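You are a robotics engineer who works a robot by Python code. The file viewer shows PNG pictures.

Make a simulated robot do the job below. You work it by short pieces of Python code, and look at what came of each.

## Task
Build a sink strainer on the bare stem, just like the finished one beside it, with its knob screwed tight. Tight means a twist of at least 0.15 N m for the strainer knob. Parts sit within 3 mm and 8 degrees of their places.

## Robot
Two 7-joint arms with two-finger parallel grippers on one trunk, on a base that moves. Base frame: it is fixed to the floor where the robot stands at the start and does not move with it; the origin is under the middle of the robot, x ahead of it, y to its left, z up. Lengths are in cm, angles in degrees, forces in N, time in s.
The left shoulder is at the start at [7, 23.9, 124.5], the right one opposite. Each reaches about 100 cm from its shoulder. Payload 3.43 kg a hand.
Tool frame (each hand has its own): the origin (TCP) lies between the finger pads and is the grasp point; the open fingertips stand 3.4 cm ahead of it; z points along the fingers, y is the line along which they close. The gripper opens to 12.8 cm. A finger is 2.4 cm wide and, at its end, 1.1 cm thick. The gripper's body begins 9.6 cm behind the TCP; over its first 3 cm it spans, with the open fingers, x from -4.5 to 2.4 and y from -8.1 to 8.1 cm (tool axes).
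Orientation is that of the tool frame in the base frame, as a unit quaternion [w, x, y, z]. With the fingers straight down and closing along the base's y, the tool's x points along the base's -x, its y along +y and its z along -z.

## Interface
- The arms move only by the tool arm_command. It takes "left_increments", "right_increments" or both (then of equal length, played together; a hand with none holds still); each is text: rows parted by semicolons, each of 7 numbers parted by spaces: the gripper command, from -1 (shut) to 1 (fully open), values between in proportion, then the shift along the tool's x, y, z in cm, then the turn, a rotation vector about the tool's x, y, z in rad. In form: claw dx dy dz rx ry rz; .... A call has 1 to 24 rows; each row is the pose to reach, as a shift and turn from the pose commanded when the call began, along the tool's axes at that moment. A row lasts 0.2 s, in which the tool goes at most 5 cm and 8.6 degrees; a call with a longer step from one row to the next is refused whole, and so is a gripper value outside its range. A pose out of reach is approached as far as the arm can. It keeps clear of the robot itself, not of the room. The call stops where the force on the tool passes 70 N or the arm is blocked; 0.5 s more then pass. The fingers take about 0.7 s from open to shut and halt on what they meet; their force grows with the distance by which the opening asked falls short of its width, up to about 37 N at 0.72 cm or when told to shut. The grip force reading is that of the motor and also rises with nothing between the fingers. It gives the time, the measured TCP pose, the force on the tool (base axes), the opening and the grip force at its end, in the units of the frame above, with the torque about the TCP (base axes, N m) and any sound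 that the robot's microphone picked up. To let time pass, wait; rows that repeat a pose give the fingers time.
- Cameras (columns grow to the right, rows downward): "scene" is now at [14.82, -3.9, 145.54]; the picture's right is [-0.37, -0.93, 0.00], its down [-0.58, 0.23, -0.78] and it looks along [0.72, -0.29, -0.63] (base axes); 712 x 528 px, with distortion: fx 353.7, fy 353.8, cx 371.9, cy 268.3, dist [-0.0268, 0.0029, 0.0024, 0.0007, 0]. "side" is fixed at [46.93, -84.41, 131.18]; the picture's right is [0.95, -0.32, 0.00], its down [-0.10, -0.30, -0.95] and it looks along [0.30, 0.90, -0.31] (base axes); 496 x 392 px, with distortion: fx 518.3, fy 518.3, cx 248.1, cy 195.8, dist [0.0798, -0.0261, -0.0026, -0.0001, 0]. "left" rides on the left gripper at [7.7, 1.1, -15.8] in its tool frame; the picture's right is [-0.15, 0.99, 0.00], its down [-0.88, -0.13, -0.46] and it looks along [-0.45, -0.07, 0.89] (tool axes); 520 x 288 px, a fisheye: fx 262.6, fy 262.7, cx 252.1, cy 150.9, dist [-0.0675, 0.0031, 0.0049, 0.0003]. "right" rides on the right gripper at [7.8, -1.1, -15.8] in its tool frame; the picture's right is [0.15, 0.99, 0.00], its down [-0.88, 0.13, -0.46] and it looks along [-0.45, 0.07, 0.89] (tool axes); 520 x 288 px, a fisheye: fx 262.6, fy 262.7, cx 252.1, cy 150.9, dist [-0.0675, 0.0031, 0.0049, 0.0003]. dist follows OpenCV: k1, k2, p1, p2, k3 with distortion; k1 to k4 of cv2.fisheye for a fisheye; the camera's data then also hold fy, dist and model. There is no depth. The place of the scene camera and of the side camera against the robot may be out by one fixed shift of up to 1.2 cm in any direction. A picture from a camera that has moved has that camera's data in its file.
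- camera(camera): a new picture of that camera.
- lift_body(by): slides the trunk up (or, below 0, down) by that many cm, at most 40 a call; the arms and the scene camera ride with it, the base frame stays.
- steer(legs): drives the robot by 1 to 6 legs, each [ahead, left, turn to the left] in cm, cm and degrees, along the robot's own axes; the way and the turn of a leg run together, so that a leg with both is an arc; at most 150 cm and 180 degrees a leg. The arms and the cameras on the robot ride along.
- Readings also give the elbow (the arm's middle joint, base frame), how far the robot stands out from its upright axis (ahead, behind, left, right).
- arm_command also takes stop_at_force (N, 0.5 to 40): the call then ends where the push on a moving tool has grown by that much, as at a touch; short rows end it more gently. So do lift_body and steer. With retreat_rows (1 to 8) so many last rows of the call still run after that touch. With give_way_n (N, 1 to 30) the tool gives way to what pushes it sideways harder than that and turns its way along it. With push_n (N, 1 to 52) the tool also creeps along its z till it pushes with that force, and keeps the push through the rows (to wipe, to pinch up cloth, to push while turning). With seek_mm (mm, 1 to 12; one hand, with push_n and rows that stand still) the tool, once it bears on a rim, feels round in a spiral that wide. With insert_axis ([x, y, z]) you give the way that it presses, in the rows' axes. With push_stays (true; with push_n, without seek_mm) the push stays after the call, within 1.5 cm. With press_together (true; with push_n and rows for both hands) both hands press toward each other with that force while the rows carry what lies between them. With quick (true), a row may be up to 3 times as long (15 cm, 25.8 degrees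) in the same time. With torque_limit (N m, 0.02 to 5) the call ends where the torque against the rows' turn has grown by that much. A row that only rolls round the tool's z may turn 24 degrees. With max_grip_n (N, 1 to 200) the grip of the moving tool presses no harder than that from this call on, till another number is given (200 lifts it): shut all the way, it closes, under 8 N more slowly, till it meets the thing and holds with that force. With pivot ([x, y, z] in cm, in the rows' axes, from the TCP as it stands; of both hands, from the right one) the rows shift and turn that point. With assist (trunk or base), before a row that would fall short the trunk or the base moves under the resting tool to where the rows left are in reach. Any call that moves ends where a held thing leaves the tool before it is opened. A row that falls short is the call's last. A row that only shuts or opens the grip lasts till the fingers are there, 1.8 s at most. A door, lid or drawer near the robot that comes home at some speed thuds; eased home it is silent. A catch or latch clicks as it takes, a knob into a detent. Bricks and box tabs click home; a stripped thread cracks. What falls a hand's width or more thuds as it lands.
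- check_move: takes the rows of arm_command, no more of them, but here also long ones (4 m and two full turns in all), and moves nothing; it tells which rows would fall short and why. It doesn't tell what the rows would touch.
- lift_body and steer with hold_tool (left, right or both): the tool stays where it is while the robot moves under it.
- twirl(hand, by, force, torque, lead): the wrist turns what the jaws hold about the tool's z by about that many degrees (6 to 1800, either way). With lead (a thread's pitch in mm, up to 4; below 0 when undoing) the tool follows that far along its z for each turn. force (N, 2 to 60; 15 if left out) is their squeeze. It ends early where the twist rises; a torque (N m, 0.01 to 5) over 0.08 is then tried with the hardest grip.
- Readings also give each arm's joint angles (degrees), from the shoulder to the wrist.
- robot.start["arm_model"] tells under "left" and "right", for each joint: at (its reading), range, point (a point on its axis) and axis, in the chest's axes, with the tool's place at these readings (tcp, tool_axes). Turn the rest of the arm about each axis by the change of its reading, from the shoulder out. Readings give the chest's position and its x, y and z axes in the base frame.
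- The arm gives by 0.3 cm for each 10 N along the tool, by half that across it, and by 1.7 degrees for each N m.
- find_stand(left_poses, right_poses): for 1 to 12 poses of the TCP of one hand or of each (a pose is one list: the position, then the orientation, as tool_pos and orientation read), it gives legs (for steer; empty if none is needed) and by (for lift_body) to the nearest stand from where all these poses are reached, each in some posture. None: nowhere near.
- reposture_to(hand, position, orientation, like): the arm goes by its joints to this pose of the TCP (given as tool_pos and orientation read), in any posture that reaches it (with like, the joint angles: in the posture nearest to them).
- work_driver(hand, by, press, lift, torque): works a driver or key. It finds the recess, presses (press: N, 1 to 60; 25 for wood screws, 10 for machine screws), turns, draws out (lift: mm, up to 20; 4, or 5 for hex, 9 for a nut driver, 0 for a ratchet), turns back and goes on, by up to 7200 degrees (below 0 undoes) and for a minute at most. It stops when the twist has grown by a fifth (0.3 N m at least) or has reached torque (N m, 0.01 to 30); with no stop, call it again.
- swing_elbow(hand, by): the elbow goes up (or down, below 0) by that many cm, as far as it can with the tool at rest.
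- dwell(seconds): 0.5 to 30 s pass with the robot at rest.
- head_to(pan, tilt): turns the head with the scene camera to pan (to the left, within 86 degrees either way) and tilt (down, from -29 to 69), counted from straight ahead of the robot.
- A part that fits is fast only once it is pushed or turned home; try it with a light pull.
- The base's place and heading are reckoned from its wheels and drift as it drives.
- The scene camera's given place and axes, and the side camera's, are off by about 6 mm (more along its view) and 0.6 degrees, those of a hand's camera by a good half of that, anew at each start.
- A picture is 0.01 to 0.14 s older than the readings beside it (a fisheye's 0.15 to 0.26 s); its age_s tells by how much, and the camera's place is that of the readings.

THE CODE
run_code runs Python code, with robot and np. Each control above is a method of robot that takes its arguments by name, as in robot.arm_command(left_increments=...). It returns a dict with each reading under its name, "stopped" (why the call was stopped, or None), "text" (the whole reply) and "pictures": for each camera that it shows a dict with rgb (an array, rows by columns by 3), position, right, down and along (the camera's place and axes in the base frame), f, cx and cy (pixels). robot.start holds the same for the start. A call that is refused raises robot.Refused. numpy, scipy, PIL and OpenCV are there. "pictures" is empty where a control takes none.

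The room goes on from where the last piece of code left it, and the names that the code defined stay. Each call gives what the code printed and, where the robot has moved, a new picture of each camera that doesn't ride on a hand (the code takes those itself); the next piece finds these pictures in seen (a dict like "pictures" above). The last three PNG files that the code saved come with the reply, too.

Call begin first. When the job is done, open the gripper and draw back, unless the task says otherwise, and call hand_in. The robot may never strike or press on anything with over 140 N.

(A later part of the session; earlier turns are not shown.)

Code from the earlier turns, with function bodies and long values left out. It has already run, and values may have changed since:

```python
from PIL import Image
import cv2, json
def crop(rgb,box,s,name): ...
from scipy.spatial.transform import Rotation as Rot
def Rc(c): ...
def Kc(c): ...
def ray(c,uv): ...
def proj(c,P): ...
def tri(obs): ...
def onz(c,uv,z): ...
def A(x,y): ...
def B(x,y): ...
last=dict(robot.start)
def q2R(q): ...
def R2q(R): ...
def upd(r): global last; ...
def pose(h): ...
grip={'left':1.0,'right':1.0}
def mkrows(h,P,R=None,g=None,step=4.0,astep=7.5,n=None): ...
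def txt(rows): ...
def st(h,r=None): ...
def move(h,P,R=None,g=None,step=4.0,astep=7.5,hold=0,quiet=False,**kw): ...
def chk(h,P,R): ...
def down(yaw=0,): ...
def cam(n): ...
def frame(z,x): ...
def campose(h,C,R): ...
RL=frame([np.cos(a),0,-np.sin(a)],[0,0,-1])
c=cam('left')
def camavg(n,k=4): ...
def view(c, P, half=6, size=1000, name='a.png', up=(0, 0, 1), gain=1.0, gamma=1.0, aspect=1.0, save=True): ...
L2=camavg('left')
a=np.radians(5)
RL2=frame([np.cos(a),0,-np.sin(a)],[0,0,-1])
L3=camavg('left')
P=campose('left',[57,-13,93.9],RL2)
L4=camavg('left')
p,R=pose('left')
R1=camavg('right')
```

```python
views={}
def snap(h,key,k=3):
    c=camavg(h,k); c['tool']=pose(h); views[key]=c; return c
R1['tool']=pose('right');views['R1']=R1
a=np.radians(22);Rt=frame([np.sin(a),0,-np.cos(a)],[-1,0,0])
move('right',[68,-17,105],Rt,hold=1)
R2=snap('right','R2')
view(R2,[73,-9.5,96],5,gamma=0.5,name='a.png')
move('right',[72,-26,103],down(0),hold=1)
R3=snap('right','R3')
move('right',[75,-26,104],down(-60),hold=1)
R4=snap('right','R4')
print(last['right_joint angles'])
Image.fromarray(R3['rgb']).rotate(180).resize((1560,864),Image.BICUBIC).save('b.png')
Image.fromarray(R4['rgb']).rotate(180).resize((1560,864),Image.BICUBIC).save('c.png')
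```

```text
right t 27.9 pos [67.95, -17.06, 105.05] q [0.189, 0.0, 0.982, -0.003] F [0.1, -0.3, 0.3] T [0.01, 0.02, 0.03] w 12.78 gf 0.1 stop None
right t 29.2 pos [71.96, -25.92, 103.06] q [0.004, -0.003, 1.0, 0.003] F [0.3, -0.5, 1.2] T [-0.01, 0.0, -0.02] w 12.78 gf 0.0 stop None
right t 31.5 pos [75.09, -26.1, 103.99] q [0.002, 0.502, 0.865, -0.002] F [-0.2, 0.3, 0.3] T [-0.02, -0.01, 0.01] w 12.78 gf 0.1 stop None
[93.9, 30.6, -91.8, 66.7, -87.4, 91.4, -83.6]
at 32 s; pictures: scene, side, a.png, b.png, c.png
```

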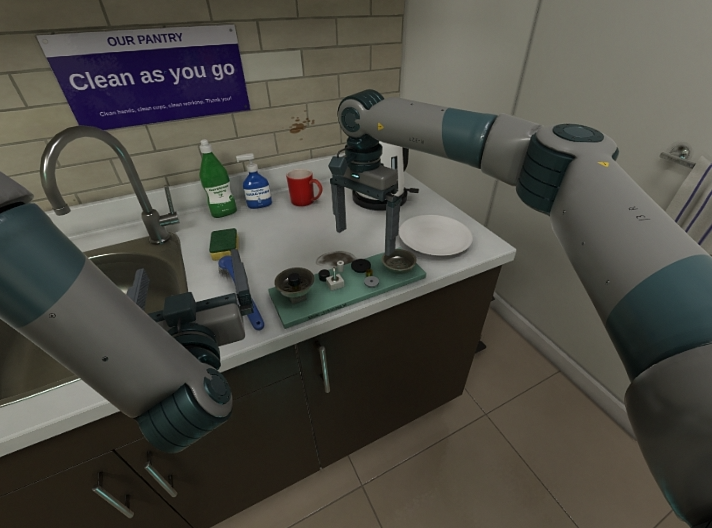

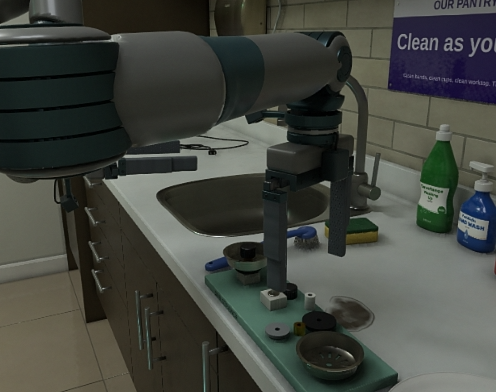

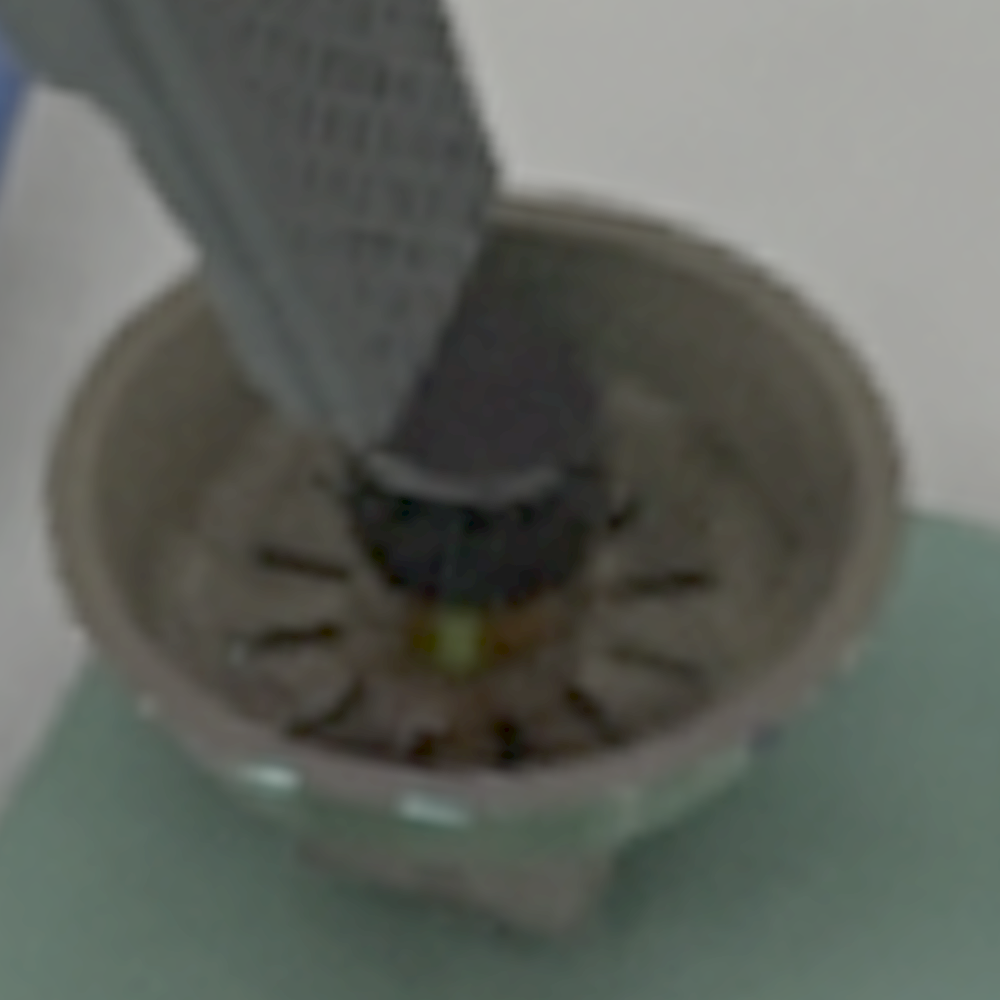

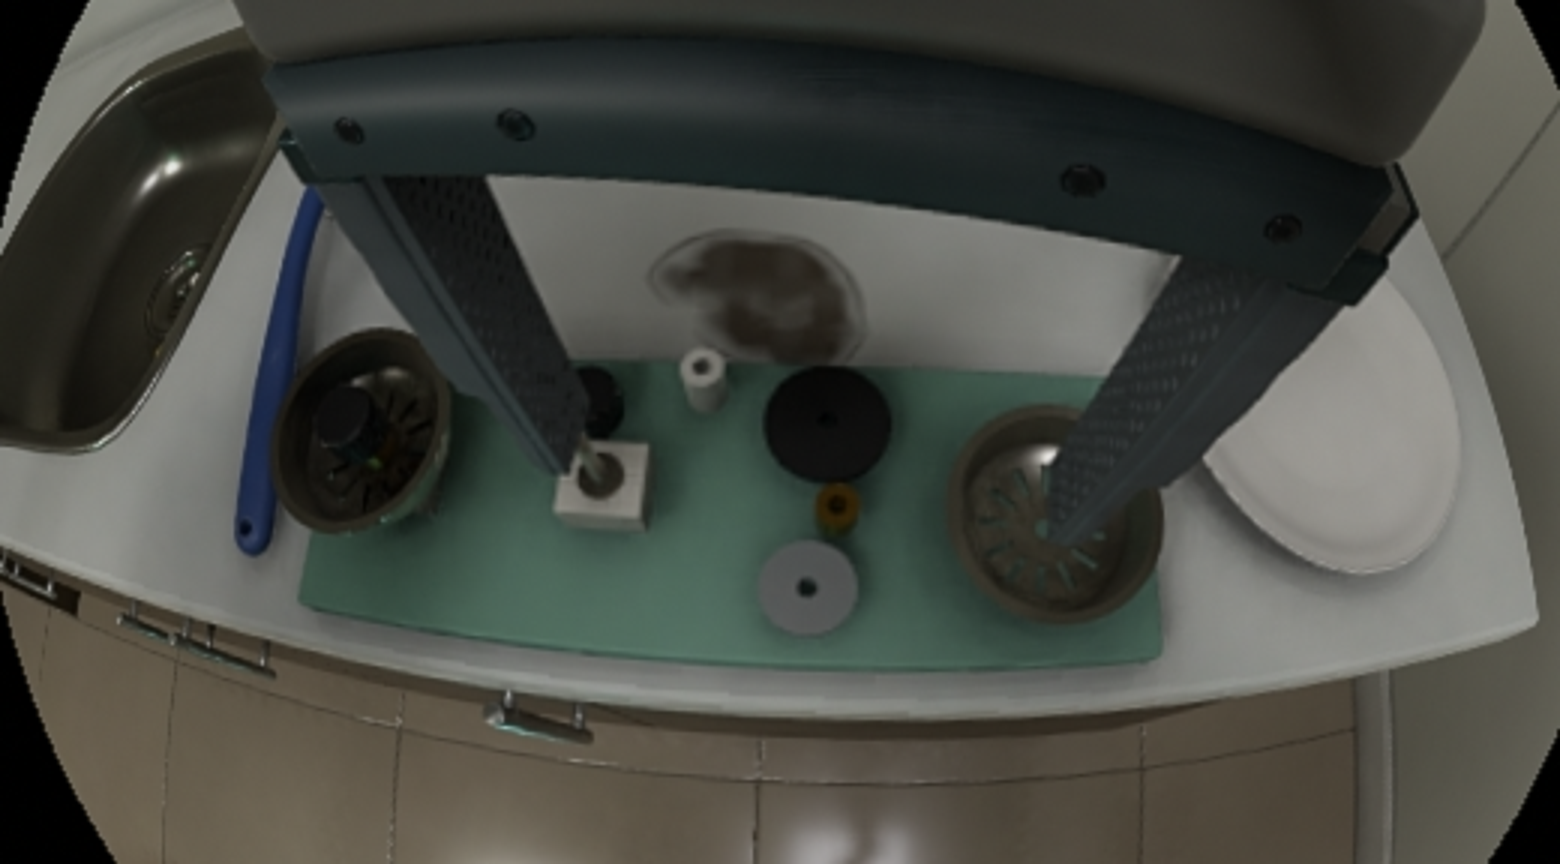

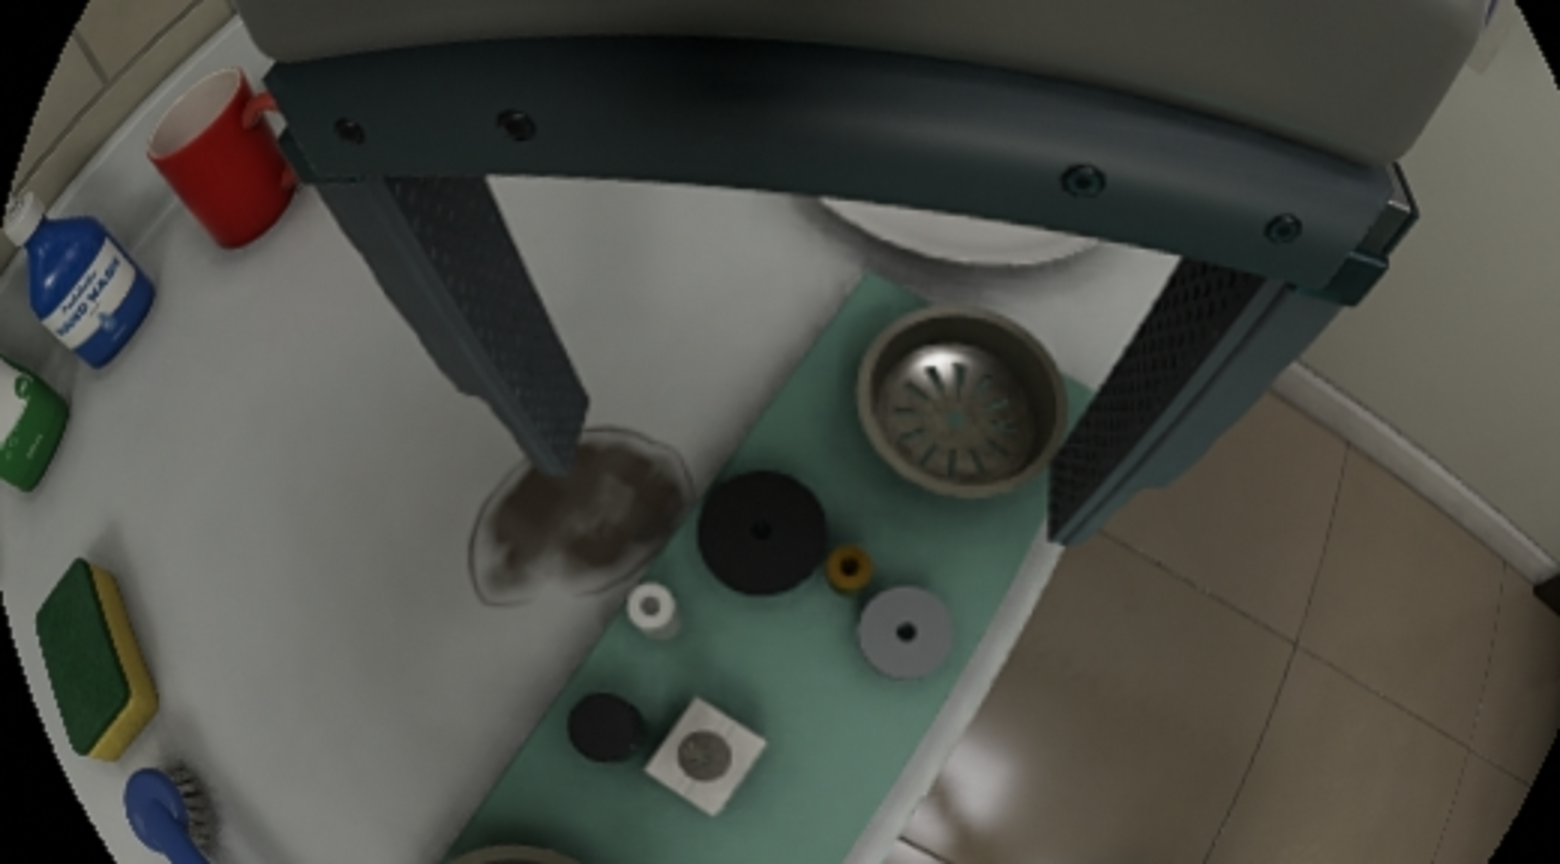

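```python
move('right',[74,-26,104],down(-120),hold=1)
R5=snap('right','R5')
move('right',[74,-25,104],down(-178),hold=1)
R6=snap('right','R6')
print(last['right_joint angles'])
def big(c,name): Image.fromarray(c['rgb']).rotate(180).resize((1560,864),Image.BICUBIC).save(name)
big(R2,'a.png');big(R5,'b.png');big(R6,'c.png')
```

```text
right t 33.8 pos [74.15, -25.84, 103.98] q [-0.003, 0.866, 0.5, -0.003] F [-1.0, 0.6, -0.9] T [-0.01, 0.02, 0.02] w 12.78 gf 0.0 stop None
right t 35.8 pos [73.9, -25.08, 103.98] q [0.0, 1.0, 0.02, 0.001] F [-0.2, -0.5, 0.1] T [-0.01, 0.0, 0.01] w 12.78 gf 0.0 stop None
[95.8, 31.5, -94.4, 70.5, -85.1, 90.1, 36.7]
at 36 s; pictures: scene, side, a.png, b.png, c.png
```

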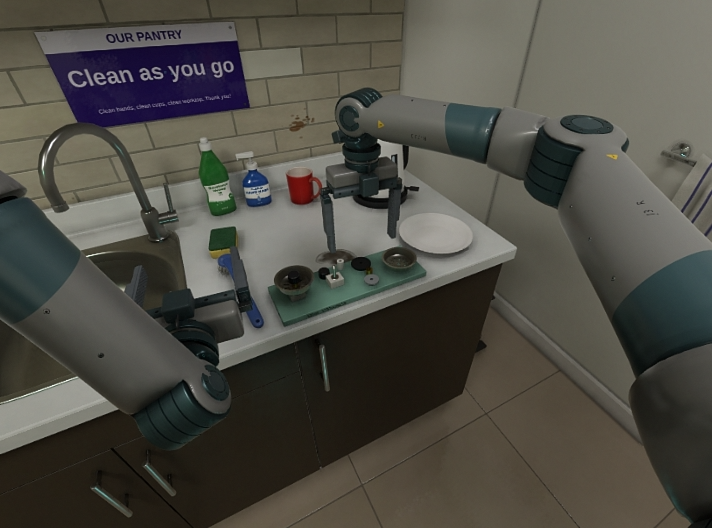

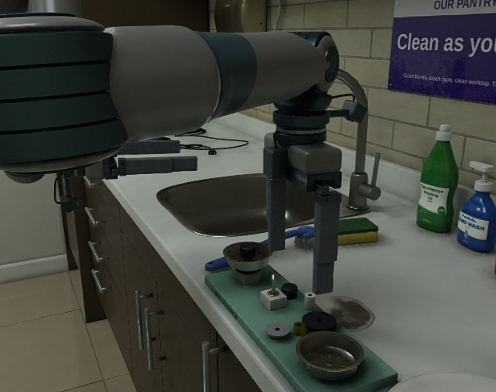

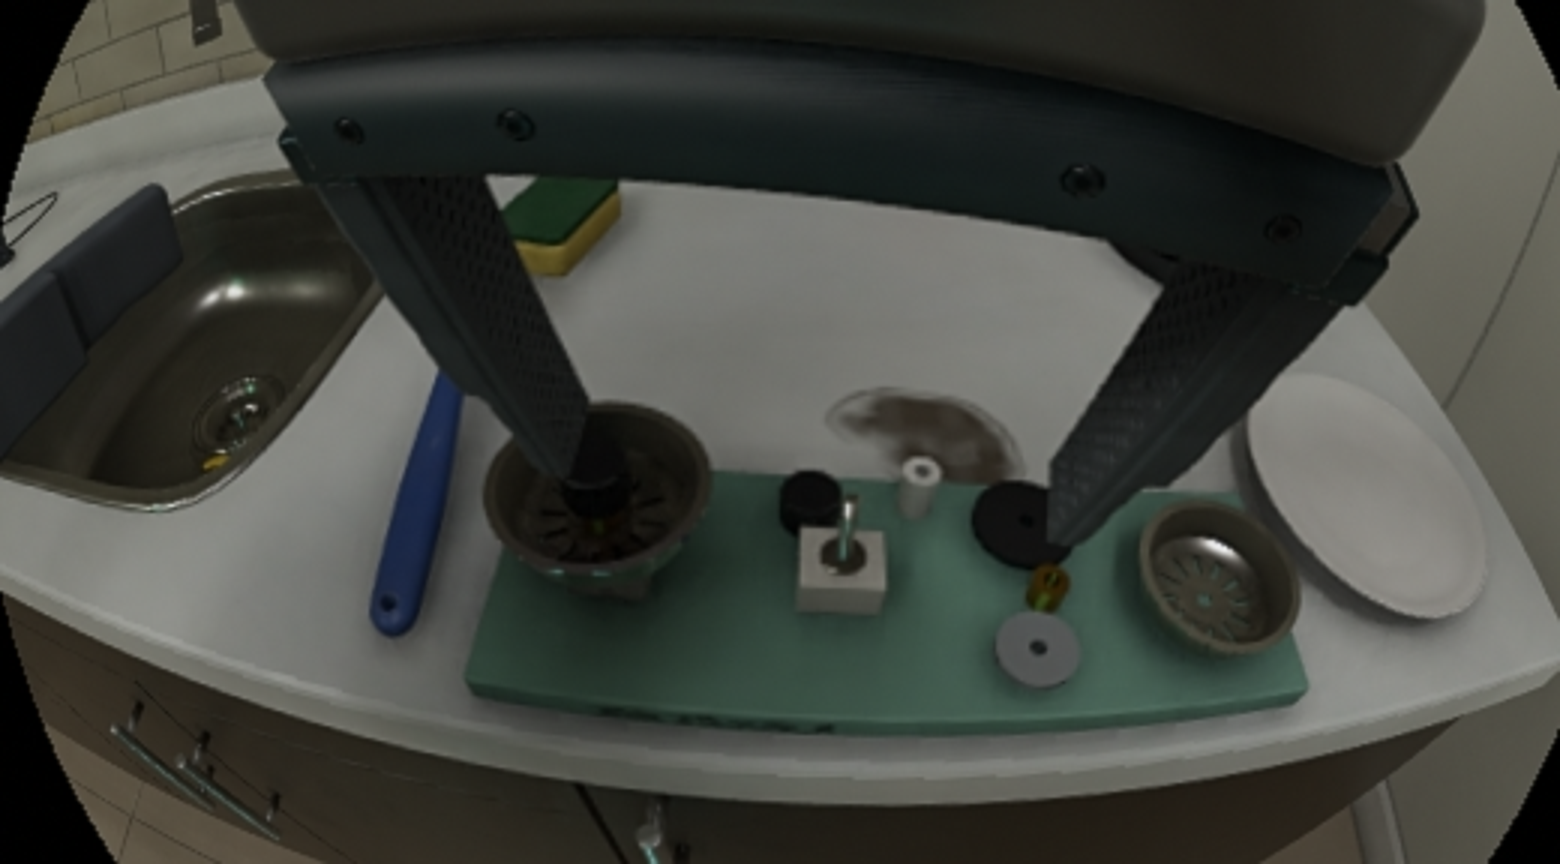

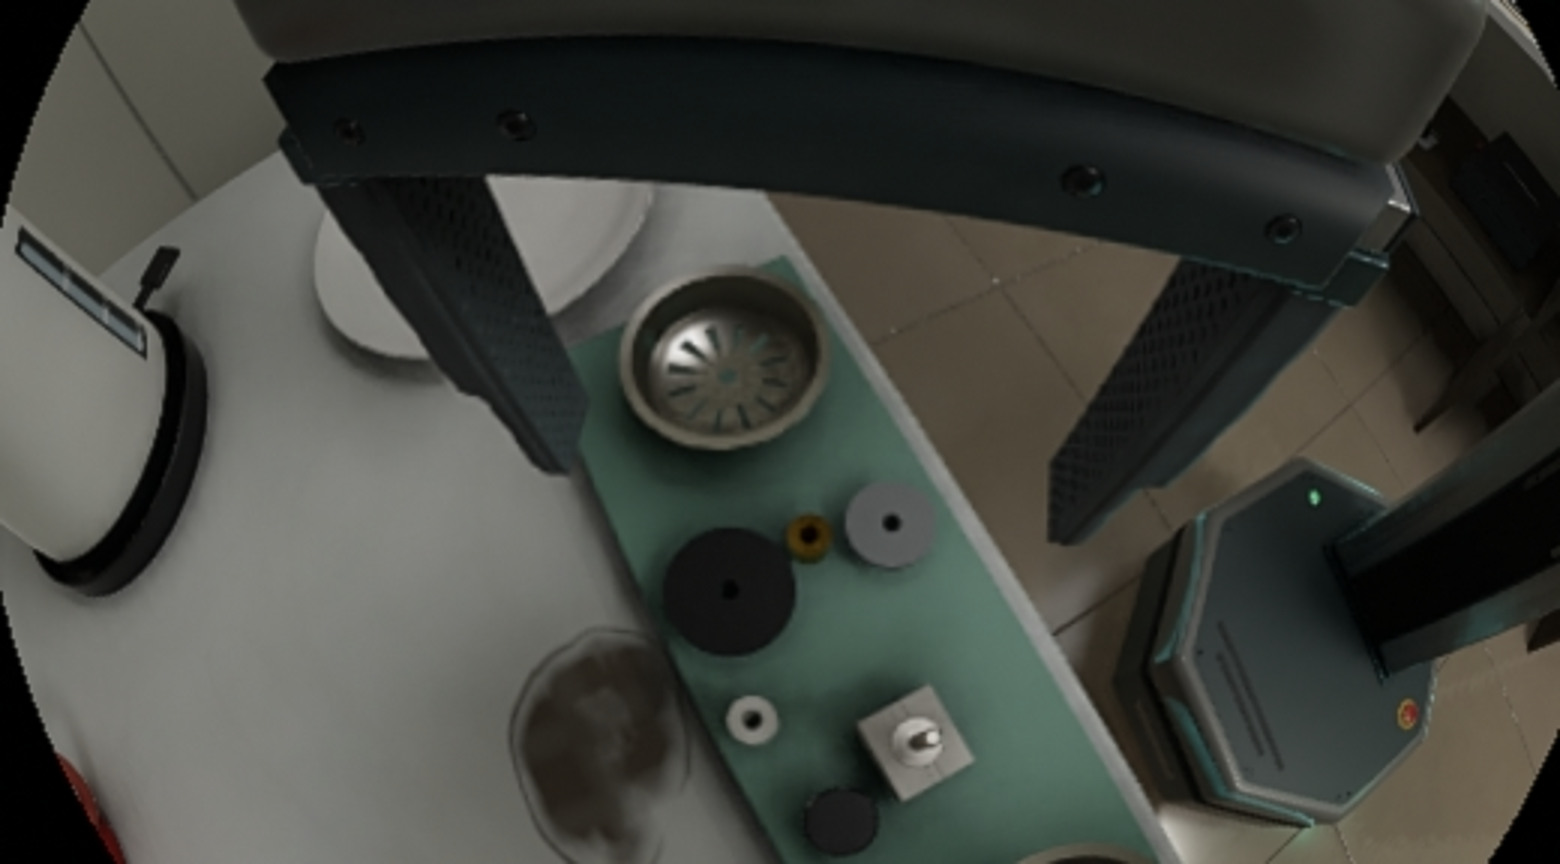

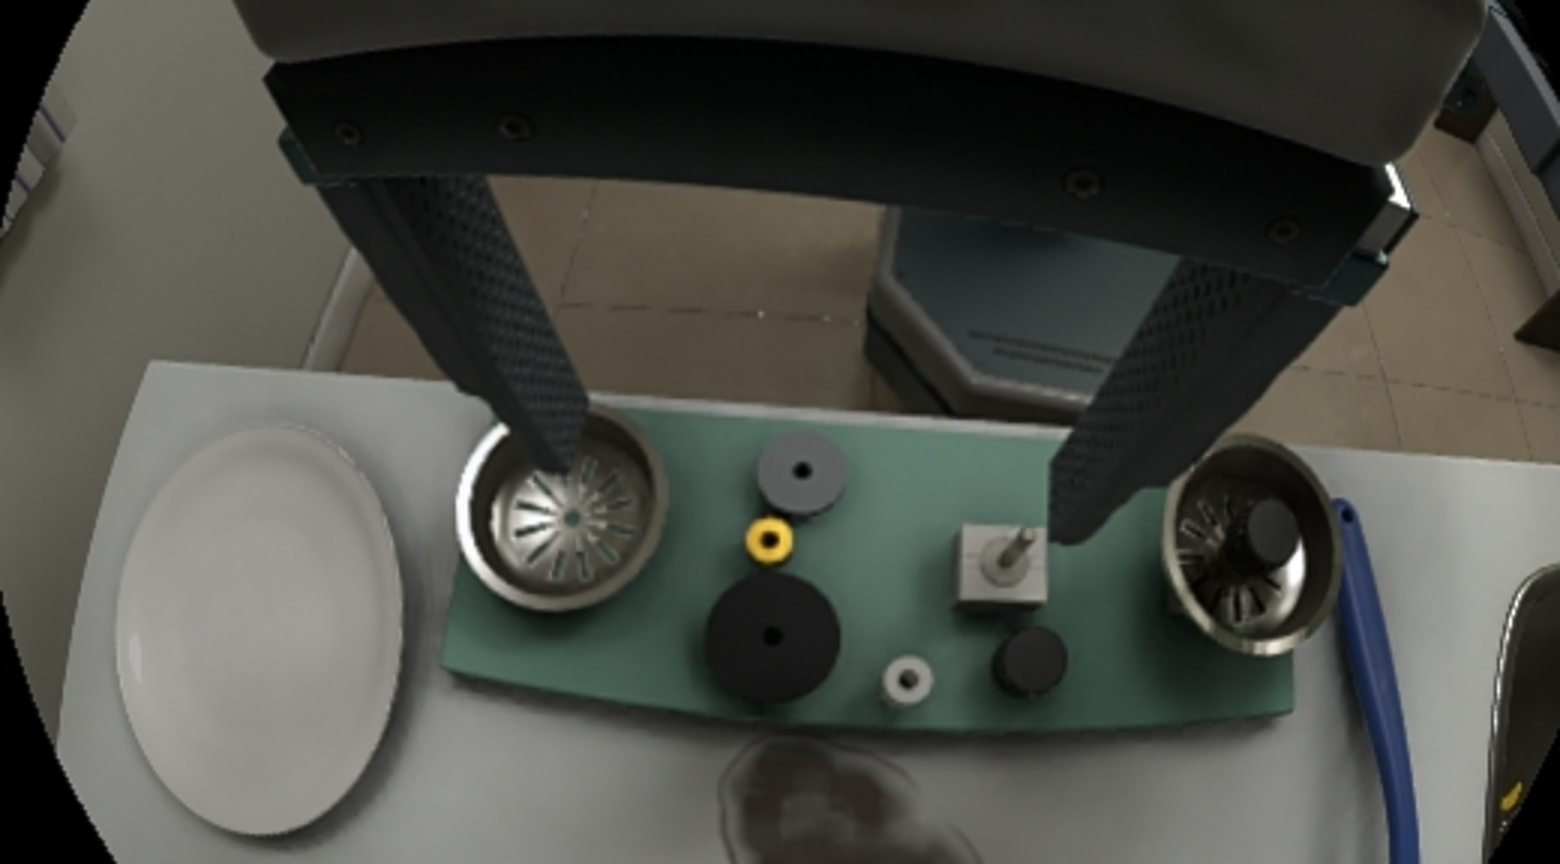

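```python
from scipy.optimize import least_squares
def U(x,y): return (519-((x+.5)/3-.5),287-((y+.5)/3-.5))
O={'R1':dict(grey=(832,784),brass=(861,705),white=(722,565),black=(851,614),bh=(1062,712),knob=(603,586),fl=(623,677),FL=(587,638),FR=(672,645),NR=(667,720),NL=(579,711),brush=(263,685)),
'R3':dict(grey=(807,587),brass=(838,503),white=(702,366),black=(827,417),fl=(600,473),brush=(245,527),FR=(649,443),NR=(641,517),NL=(555,511)),
'R4':dict(grey=(906,632),brass=(849,567),white=(650,606),black=(761,530),bh=(956,418),knob=(603,727),fl=(704,755),FR=(697,697),NR=(766,744),NL=(714,815),FL=(645,768)),
'R2':dict(grey=(1038,648),brass=(1049,574),white=(922,470),black=(1026,521),bh=(1205,600),fl=(843,555),tip=(851,499),brush=(388,603),knob=(810,493)),
'R5':dict(grey=(891,523),brass=(809,535),white=(752,720),black=(730,590),bh=(728,376),knob=(841,822),fl=(917,741),tip=(931,737),NR=(930,685),NL=(974,760),FL=(902,801),FR=(858,725)),
'R6':dict(grey=(802,470),brass=(769,540),white=(908,680),black=(772,636),bh=(573,517),knob=(1034,660),fl=(1005,561),tip=(1027,533),brush=(1347,515),NR=(961,524),NL=(1047,526),FL=(1046,602),FR=(959,599))}
def corr(c,x):
    d=dict(c);M=Rc(c).T
    d['position']=c['position']+M@x[:3]
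    M2=M@Rot.from_rotvec(x[3:6]).as_matrix();d['right'],d['down'],d['along']=M2.T
    return d
names=sorted({n for o in O.values() for n in o})
P0=np.array([tri([(views[v],U(*O[v][n])) for v in O if n in O[v]])[0] for n in names])
def res(x):
    Ps=x[6:].reshape(-1,3);r=[]
    for v in O:
        c=corr(views[v],x[:6])
        for n,uv in O[v].items(): r+=list(proj(c,Ps[names.index(n)])[0]-U(*uv))
    return np.r_[r,x[:3]/0.4*0.4,x[3:6]/0.007*0.4]
x0=np.r_[np.zeros(6),P0.ravel()];print('rms0',np.sqrt(np.mean(res(x0)**2)))
s=least_squares(res,x0);print('rms',np.sqrt(np.mean(s.fun**2)),s.x[:3].round(3),np.degrees(s.x[3:6]).round(2))
XR=s.x[:6];LM={n:p for n,p in zip(names,s.x[6:].reshape(-1,3))}
for n,p0 in zip(names,P0): print(n,LM[n].round(2),p0.round(2))
for v in O:
    c=corr(views[v],XR);print(v,np.mean([proj(c,LM[n])[0]-U(*uv) for n,uv in O[v].items()],0).round(2))
```

```text
rms0 1.9775439443096416
rms 0.6409796345916565 [ 0.292 -0.438  0.828] [ 0.45 -0.24  1.3 ]
FL [ 74.73 -16.45  92.61] [ 74.44 -16.76  94.47]
FR [ 74.97 -19.56  92.48] [ 74.76 -19.8   94.22]
NL [ 71.93 -16.64  92.57] [ 71.74 -17.03  94.31]
NR [ 72.19 -19.78  92.35] [ 72.05 -20.07  94.12]
bh [ 73.95 -34.26  91.02] [ 74.02 -34.18  92.64]
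black [ 77.11 -25.79  91.74] [ 76.97 -25.83  93.31]
brass [ 73.74 -26.48  92.21] [ 73.69 -26.57  93.77]
brush [ 6.885e+01 -5.000e-02  9.048e+01] [68.4  -0.61 91.71]
fl [ 73.47 -18.14  92.8 ] [ 73.24 -18.4   94.24]
grey [ 70.72 -25.85  91.66] [ 70.7  -26.03  93.2 ]
knob [ 76.82 -16.59  92.28] [ 76.47 -16.79  93.74]
tip [ 73.43 -18.17  95.92] [ 73.07 -18.23  97.3 ]
white [ 78.1  -21.02  93.  ] [ 77.85 -21.14  94.51]
R1 [ 0.52 -0.18]
R3 [0.24 0.05]
R4 [-0.47  0.03]
R2 [0.09 0.03]
R5 [0.11 1.1 ]
R6 [-0.43 -0.92]
at 36 s; pictures: none, as the robot has not moved
```

```python
c=views['R6'];p,R=c['tool']
print('cam in tool',R.T@(c['position']-p),(R.T@Rc(c).T).T.round(4))
for v in views:
    cc=views[v];p_,R_=cc['tool'];print(v,(R_.T@(cc['position']-p_)).round(3),(R_.T@cc['along']).round(4),(R_.T@cc['right']).round(4))
def Ui(uv): return np.array([(519-uv[0]+.5)*3-.5,(287-uv[1]+.5)*3-.5])
for t in [(1.2,6.39,3.4),(-1.2,6.39,3.4),(1.2,-6.39,3.4),(-1.2,-6.39,3.4),(1.2,7.5,3.4),(1.2,-7.5,3.4)]:
    print(t,Ui(proj(c,p+R@np.array(t))[0]).round(0),Ui(proj(corr(c,XR),p+R@np.array(t))[0]).round(0))
im=Image.fromarray((255*(R1['rgb']/255.)**0.6).astype(np.uint8)).rotate(180).resize((1560*2,864*2),Image.BICUBIC)
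out=Image.new('RGB',(1200,600));out.paste(im.crop((800,600,1400,1200)),(0,0));out.paste(im.crop((1900,600,2500,1200)),(600,0));out.save('a.png')
```

```text
cam in tool [  7.63335148  -1.13633297 -15.90481665] [[ 1.432e-01  9.896e-01  3.000e-04]
 [-8.807e-01  1.277e-01 -4.563e-01]
 [-4.515e-01  6.500e-02  8.899e-01]]
R1 [  7.692  -1.048 -15.817] [-0.4511  0.0676  0.8899] [ 1.477e-01  9.891e-01 -3.000e-04]
R2 [  7.694  -1.134 -15.744] [-0.4525  0.0703  0.889 ] [ 0.1479  0.989  -0.003 ]
R3 [  7.611  -1.089 -15.808] [-0.4502  0.0663  0.8905] [ 1.447e-01  9.894e-01 -5.000e-04]
R4 [  7.767  -1.029 -15.981] [-0.4505  0.0651  0.8905] [1.447e-01 9.894e-01 9.000e-04]
R5 [  7.699  -1.234 -15.807] [-0.4499  0.0681  0.8905] [ 1.48e-01  9.89e-01 -8.00e-04]
R6 [  7.633  -1.136 -15.905] [-0.4515  0.065   0.8899] [1.432e-01 9.896e-01 3.000e-04]
(1.2, 6.39, 3.4) [562. 489.] [561. 476.]
(-1.2, 6.39, 3.4) [584. 412.] [582. 395.]
(1.2, -6.39, 3.4) [1034.  554.] [1054.  531.]
(-1.2, -6.39, 3.4) [1037.  471.] [1054.  445.]
(1.2, 7.5, 3.4) [526. 483.] [524. 470.]
(1.2, -7.5, 3.4) [1072.  558.] [1094.  534.]
at 36 s; pictures: a.png
```

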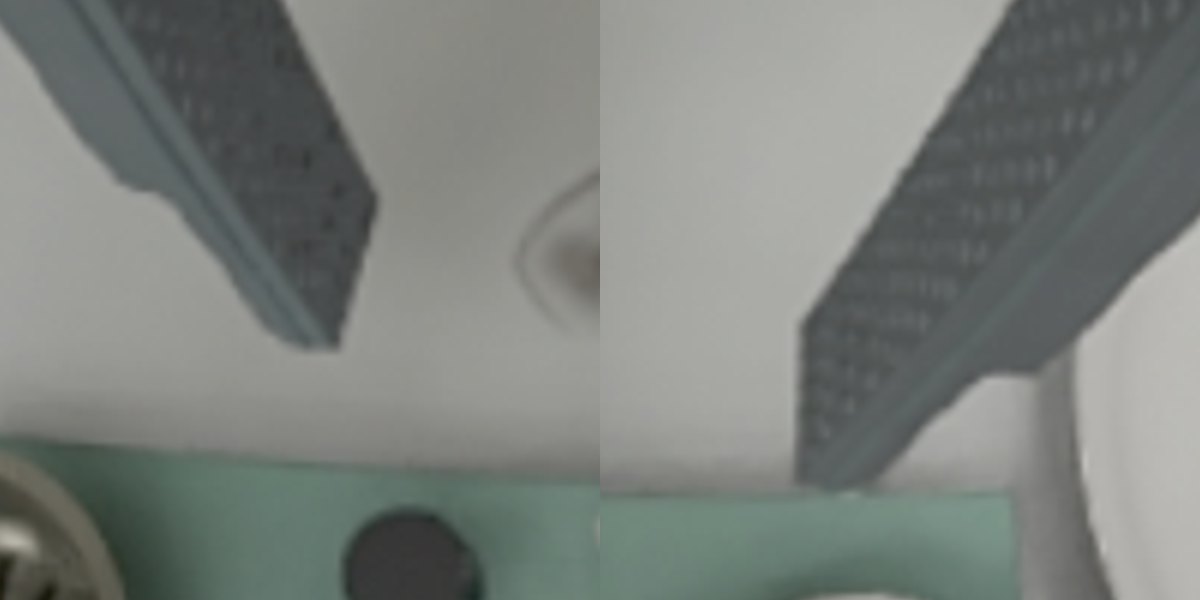

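```python
# mean camera-in-tool transform (nominal)
Ts=[(v['tool'][1].T@(v['position']-v['tool'][0]),v['tool'][1].T@Rc(v).T) for v in views.values()]
tC=np.array([7.75,-1.1,-15.8]);rC=Rot.from_matrix([t[1] for t in Ts]).mean().as_matrix()
CT=dict(views['R1']);CT['position']=tC;CT['right'],CT['down'],CT['along']=rC.T
FT=[((1,6.39,3.4),(569,474)),((-1,6.39,3.4),(588,402)),((1,-6.39,3.4),(1049,541)),((-1,-6.39,3.4),(1051,463))]
vs=list(O)
def res(x,show=False):
    Ps=x[7+6*len(vs):].reshape(-1,3);r=[]
    for i,v in enumerate(vs):
        c=corr(corr(views[v],x[7+6*i:13+6*i]),x[:6])
        for n,uv in O[v].items(): r+=list((proj(c,Ps[names.index(n)])[0]-U(*uv))/0.4)
        r+=list(x[7+6*i:10+6*i]/0.08)+list(x[10+6*i:13+6*i]/0.003)
    for t,uv in FT:
        e=proj(corr(CT,x[:6]),[t[0]*x[6],t[1],t[2]])[0]-U(*uv); r+=list(e/0.6)
        if show: print(e.round(2))
    return np.r_[r,x[:3]/0.35,x[3:6]/0.007]
x0=np.r_[np.zeros(6),1.15,np.zeros(6*len(vs)),P0.ravel()]
s=least_squares(res,x0);print('rms',np.sqrt(np.mean(s.fun**2)),s.x[:3].round(3),np.degrees(s.x[3:6]).round(2),s.x[6]);res(s.x,True)
XR=s.x[:6];LM={n:p for n,p in zip(names,s.x[7+6*len(vs):].reshape(-1,3))}
for n,p0 in zip(names,P0): print(n,LM[n].round(2),p0.round(2))
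for i,v in enumerate(vs): print(v,s.x[7+6*i:10+6*i].round(2),np.degrees(s.x[10+6*i:13+6*i]).round(2))
```

```text
rms 0.6508473311466754 [ 0.14  -0.054  0.318] [0.4  0.18 0.07] 1.1027179722396214
[-0.14 -0.12]
[-0.57  0.05]
[0.07 0.4 ]
[-0.    0.14]
FL [ 74.5  -16.58  93.48] [ 74.44 -16.76  94.47]
FR [ 74.82 -19.66  93.39] [ 74.76 -19.8   94.22]
NL [ 71.74 -16.84  93.5 ] [ 71.74 -17.03  94.31]
NR [ 72.07 -19.94  93.3 ] [ 72.05 -20.07  94.12]
bh [ 74.14 -34.22  91.99] [ 74.02 -34.18  92.64]
black [ 77.07 -25.76  92.69] [ 76.97 -25.83  93.31]
brass [ 73.76 -26.52  93.15] [ 73.69 -26.57  93.77]
brush [68.34 -0.43 91.33] [68.4  -0.61 91.71]
fl [ 73.29 -18.27  93.69] [ 73.24 -18.4   94.24]
grey [ 70.75 -25.96  92.61] [ 70.7  -26.03  93.2 ]
knob [ 76.58 -16.67  93.15] [ 76.47 -16.79  93.74]
tip [ 73.28 -18.3   96.75] [ 73.07 -18.23  97.3 ]
white [ 77.95 -21.03  93.9 ] [ 77.85 -21.14  94.51]
R1 [ 0.09 -0.06 -0.09] [0.2  0.1  0.25]
R3 [ 0.04 -0.02  0.04] [ 0.05 -0.03  0.05]
R4 [-0.02 -0.03  0.05] [ 0.04  0.11 -0.26]
R2 [-0.04  0.02  0.01] [-0.06 -0.04 -0.01]
R5 [ 0.04  0.07 -0.06] [-0.14  0.01  0.23]
R6 [ 0.03 -0.08  0.  ] [ 0.15  0.12 -0.17]
at 36 s; pictures: none, as the robot has not moved
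```

```python
move('right',[69.2,-21,103],down(-174),g=-1,hold=3)
move('right',[69.2,-21,96.6],down(-174),hold=1)
c=corr(snap('right','t0'),XR);big(c,'a.png')
r=move('right',[69.2,-21,94.2],down(-174),step=0.15,stop_at_force=3)
print(r['text'])
```

```text
right t 37.0 pos [69.3, -21.02, 102.94] q [-0.001, 0.999, 0.049, 0.0] F [0.0, -0.3, -0.2] T [0.02, 0.01, -0.03] w 0.0 gf 28.5 stop None
right t 37.9 pos [69.22, -20.75, 96.65] q [0.001, 0.999, 0.054, 0.002] F [0.5, 0.6, -0.1] T [0.01, -0.01, -0.03] w 0.0 gf 29.3 stop None
right t 41.3 pos [69.09, -21.13, 95.01] q [0.001, 0.999, 0.053, 0.001] F [-0.2, 0.8, 1.0] T [-0.01, 0.03, -0.02] w 0.0 gf 28.9 stop stopped in row 15 (right hand): the force on the tool changed by as much as was asked; the commanded pose now lies on the row's line, as far along as the tool got
time: 41.3
left_tool_pos: [63.0, 7.16, 110.39]
left_orientation: [0.689, -0.002, 0.725, 0.002]
left_force: [1.3, -0.4, 0.6]
left_torque: [0.04, -0.01, 0.01]
left_grip_width: 12.79
left_gripper_force: 0.1
left_joint angles: [116.9, 0.4, -146.3, 131.9, -163.5, 106.0, -25.7]
left_elbow: [46.33, 22.38, 140.82]
right_tool_pos: [69.09, -21.13, 95.01]
right_orientation: [0.001, 0.999, 0.053, 0.001]
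right_force: [-0.2, 0.8, 1.0]
right_torque: [-0.01, 0.03, -0.02]
right_grip_width: 0.0
right_gripper_force: 28.9
right_joint angles: [89.0, 33.2, -96.1, 83.5, -90.5, 83.2, 44.3]
right_elbow: [44.5, -44.59, 122.76]
right joints allow a turn about the tool's z of: [120.0, -210.0]
trunk travel left (down, up): [-71.9, 22.1]
robot x, y, heading: [-0.12, 0.12, 0.1]
stands out: [79.0, 29.9, 31.0, 52.5]
chest position: [0.63, -0.06, 123.72]
chest axes: [[1.0, 0.0, -0.0045], [0.0, 1.0, 0.0008], [0.0045, -0.0008, 1.0]]
head pan, tilt: [-21.9, 38.7]
stopped in row 15 (right hand): the force on the tool changed by as much as was asked; the commanded pose now lies on the row's line, as far along as the tool got
at 41 s; pictures: scene, side, a.png
```

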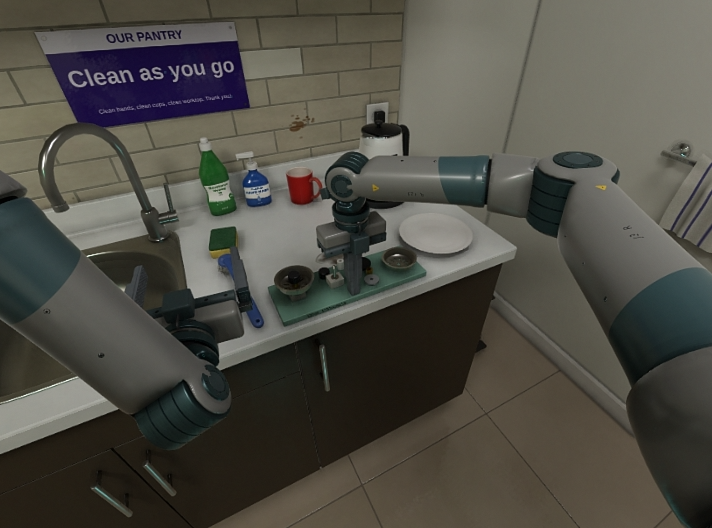

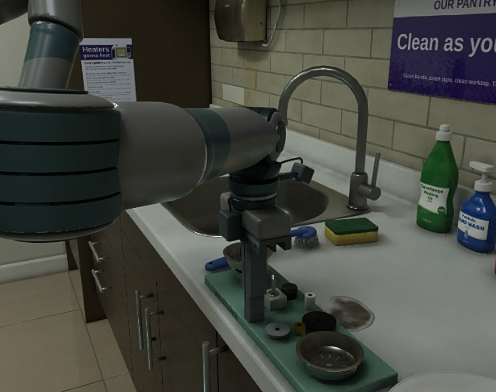

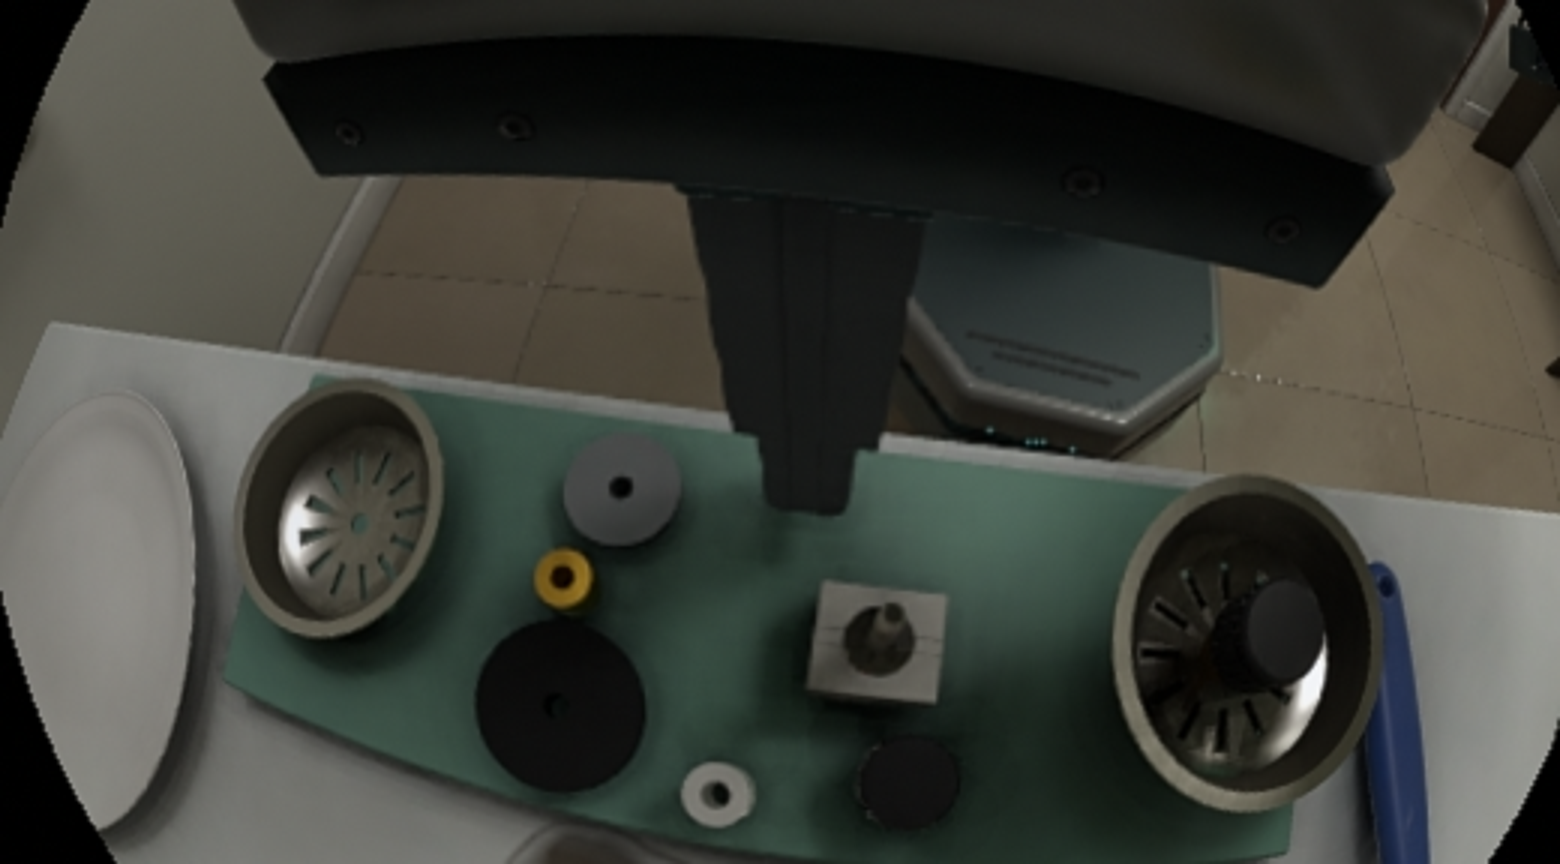

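```python
cmd={}
def sync(h): cmd[h]=pose(h)
sync('right');sync('left')
def G(w): return w/12.79*2-1
def mkrows(h,P,R=None,g=None,step=4.0,astep=7.5,n=None):
    p0,R0=cmd[h]; R=R0 if R is None else R; g=grip[h] if g is None else g
    d=R0.T@(np.array(P,float)-p0); rv=Rot.from_matrix(R0.T@R).as_rotvec()
    if n is None: n=max(1,int(np.ceil(np.linalg.norm(d)/step)),int(np.ceil(np.degrees(np.linalg.norm(rv))/astep)))
    return [[g,*(d*i/n),*(rv*i/n)] for i in range(1,n+1)]
def move(h,P,R=None,g=None,step=4.0,astep=7.5,hold=0,quiet=False,k=0.3,**kw):
    if g is not None: grip[h]=g
    if R is None: R=cmd[h][1]
    while True:
        rows=mkrows(h,P,R,g,step,astep)
        more=len(rows)+hold>24
        rows=rows[:20] if more else rows+[rows[-1]]*hold
        r=upd(robot.arm_command(**{h+'_increments':txt(rows)},**kw))
        p0,R0=cmd[h];e=np.array(rows[-1]);p1=p0+R0@e[1:4];R1_=R0@Rot.from_rotvec(e[4:]).as_matrix()
        pm,Rm=pose(h)
        if r['stopped'] or np.linalg.norm(pm-p1)>0.6: sync(h)
        else: cmd[h]=(p1+k*(pm-p1),R1_@Rot.from_rotvec(k*Rot.from_matrix(R1_.T@Rm).as_rotvec()).as_matrix())
        if not more or r['stopped']: break
    if not quiet: st(h,r)
    return r
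def mark(c,pts,name,base=None,gamma=0.7):
    im=np.array(Image.fromarray((255*(c['rgb']/255.)**gamma).astype(np.uint8)).rotate(180).resize((1560,864),Image.BICUBIC))
    for P in pts:
        u=Ui(proj(c,P)[0]);cv2.drawMarker(im,(int(round(u[0])),int(round(u[1]))),(255,0,0),cv2.MARKER_CROSS,10,1)
    Image.fromarray(im).save(name)
def circ(P,r,n=12): return [np.array(P)+r*np.array([np.cos(t),np.sin(t),0]) for t in np.arange(n)*2*np.pi/n]
move('right',[69.2,-21,102.5],down(-174))
move('right',[76.6,-16.67,102.5],down(-174),g=G(3.5),hold=2)
move('right',[76.6,-16.67,98.5],down(-174),hold=1)
c=corr(snap('right','k0'),XR);mark(c,list(LM.values())+circ(LM['knob'],1.25),'a.png')
chk('right',[84,-16,94],down(-174))
```

```text
right t 42.3 pos [69.32, -21.06, 102.38] q [-0.002, 0.999, 0.049, -0.001] F [0.2, -1.0, -0.4] T [0.01, -0.01, 0.02] w 0.0 gf 29.2 stop None
right t 43.6 pos [76.47, -16.81, 102.41] q [0.002, 0.999, 0.054, -0.004] F [0.0, 0.3, -0.1] T [0.0, 0.0, -0.01] w 3.49 gf 0.0 stop None
right t 44.6 pos [76.62, -16.67, 98.45] q [0.0, 0.999, 0.054, 0.002] F [0.4, 0.1, -0.3] T [0.0, 0.02, 0.0] w 3.49 gf 0.1 stop None
right hand would fall short: row 8 (row 8: the arm is stretched; short by 0.9 cm and 0.0 degrees; no clear posture reaches the last pose from here; it does with the base 10.0 cm ahead and 0.0 to the left; it does with the tool turned by [23.0, -19.0, 0.0] degrees about the base axes; with assist the robot looks for a place from which the rows are in reach)
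at 45 s; pictures: scene, side, a.png
```

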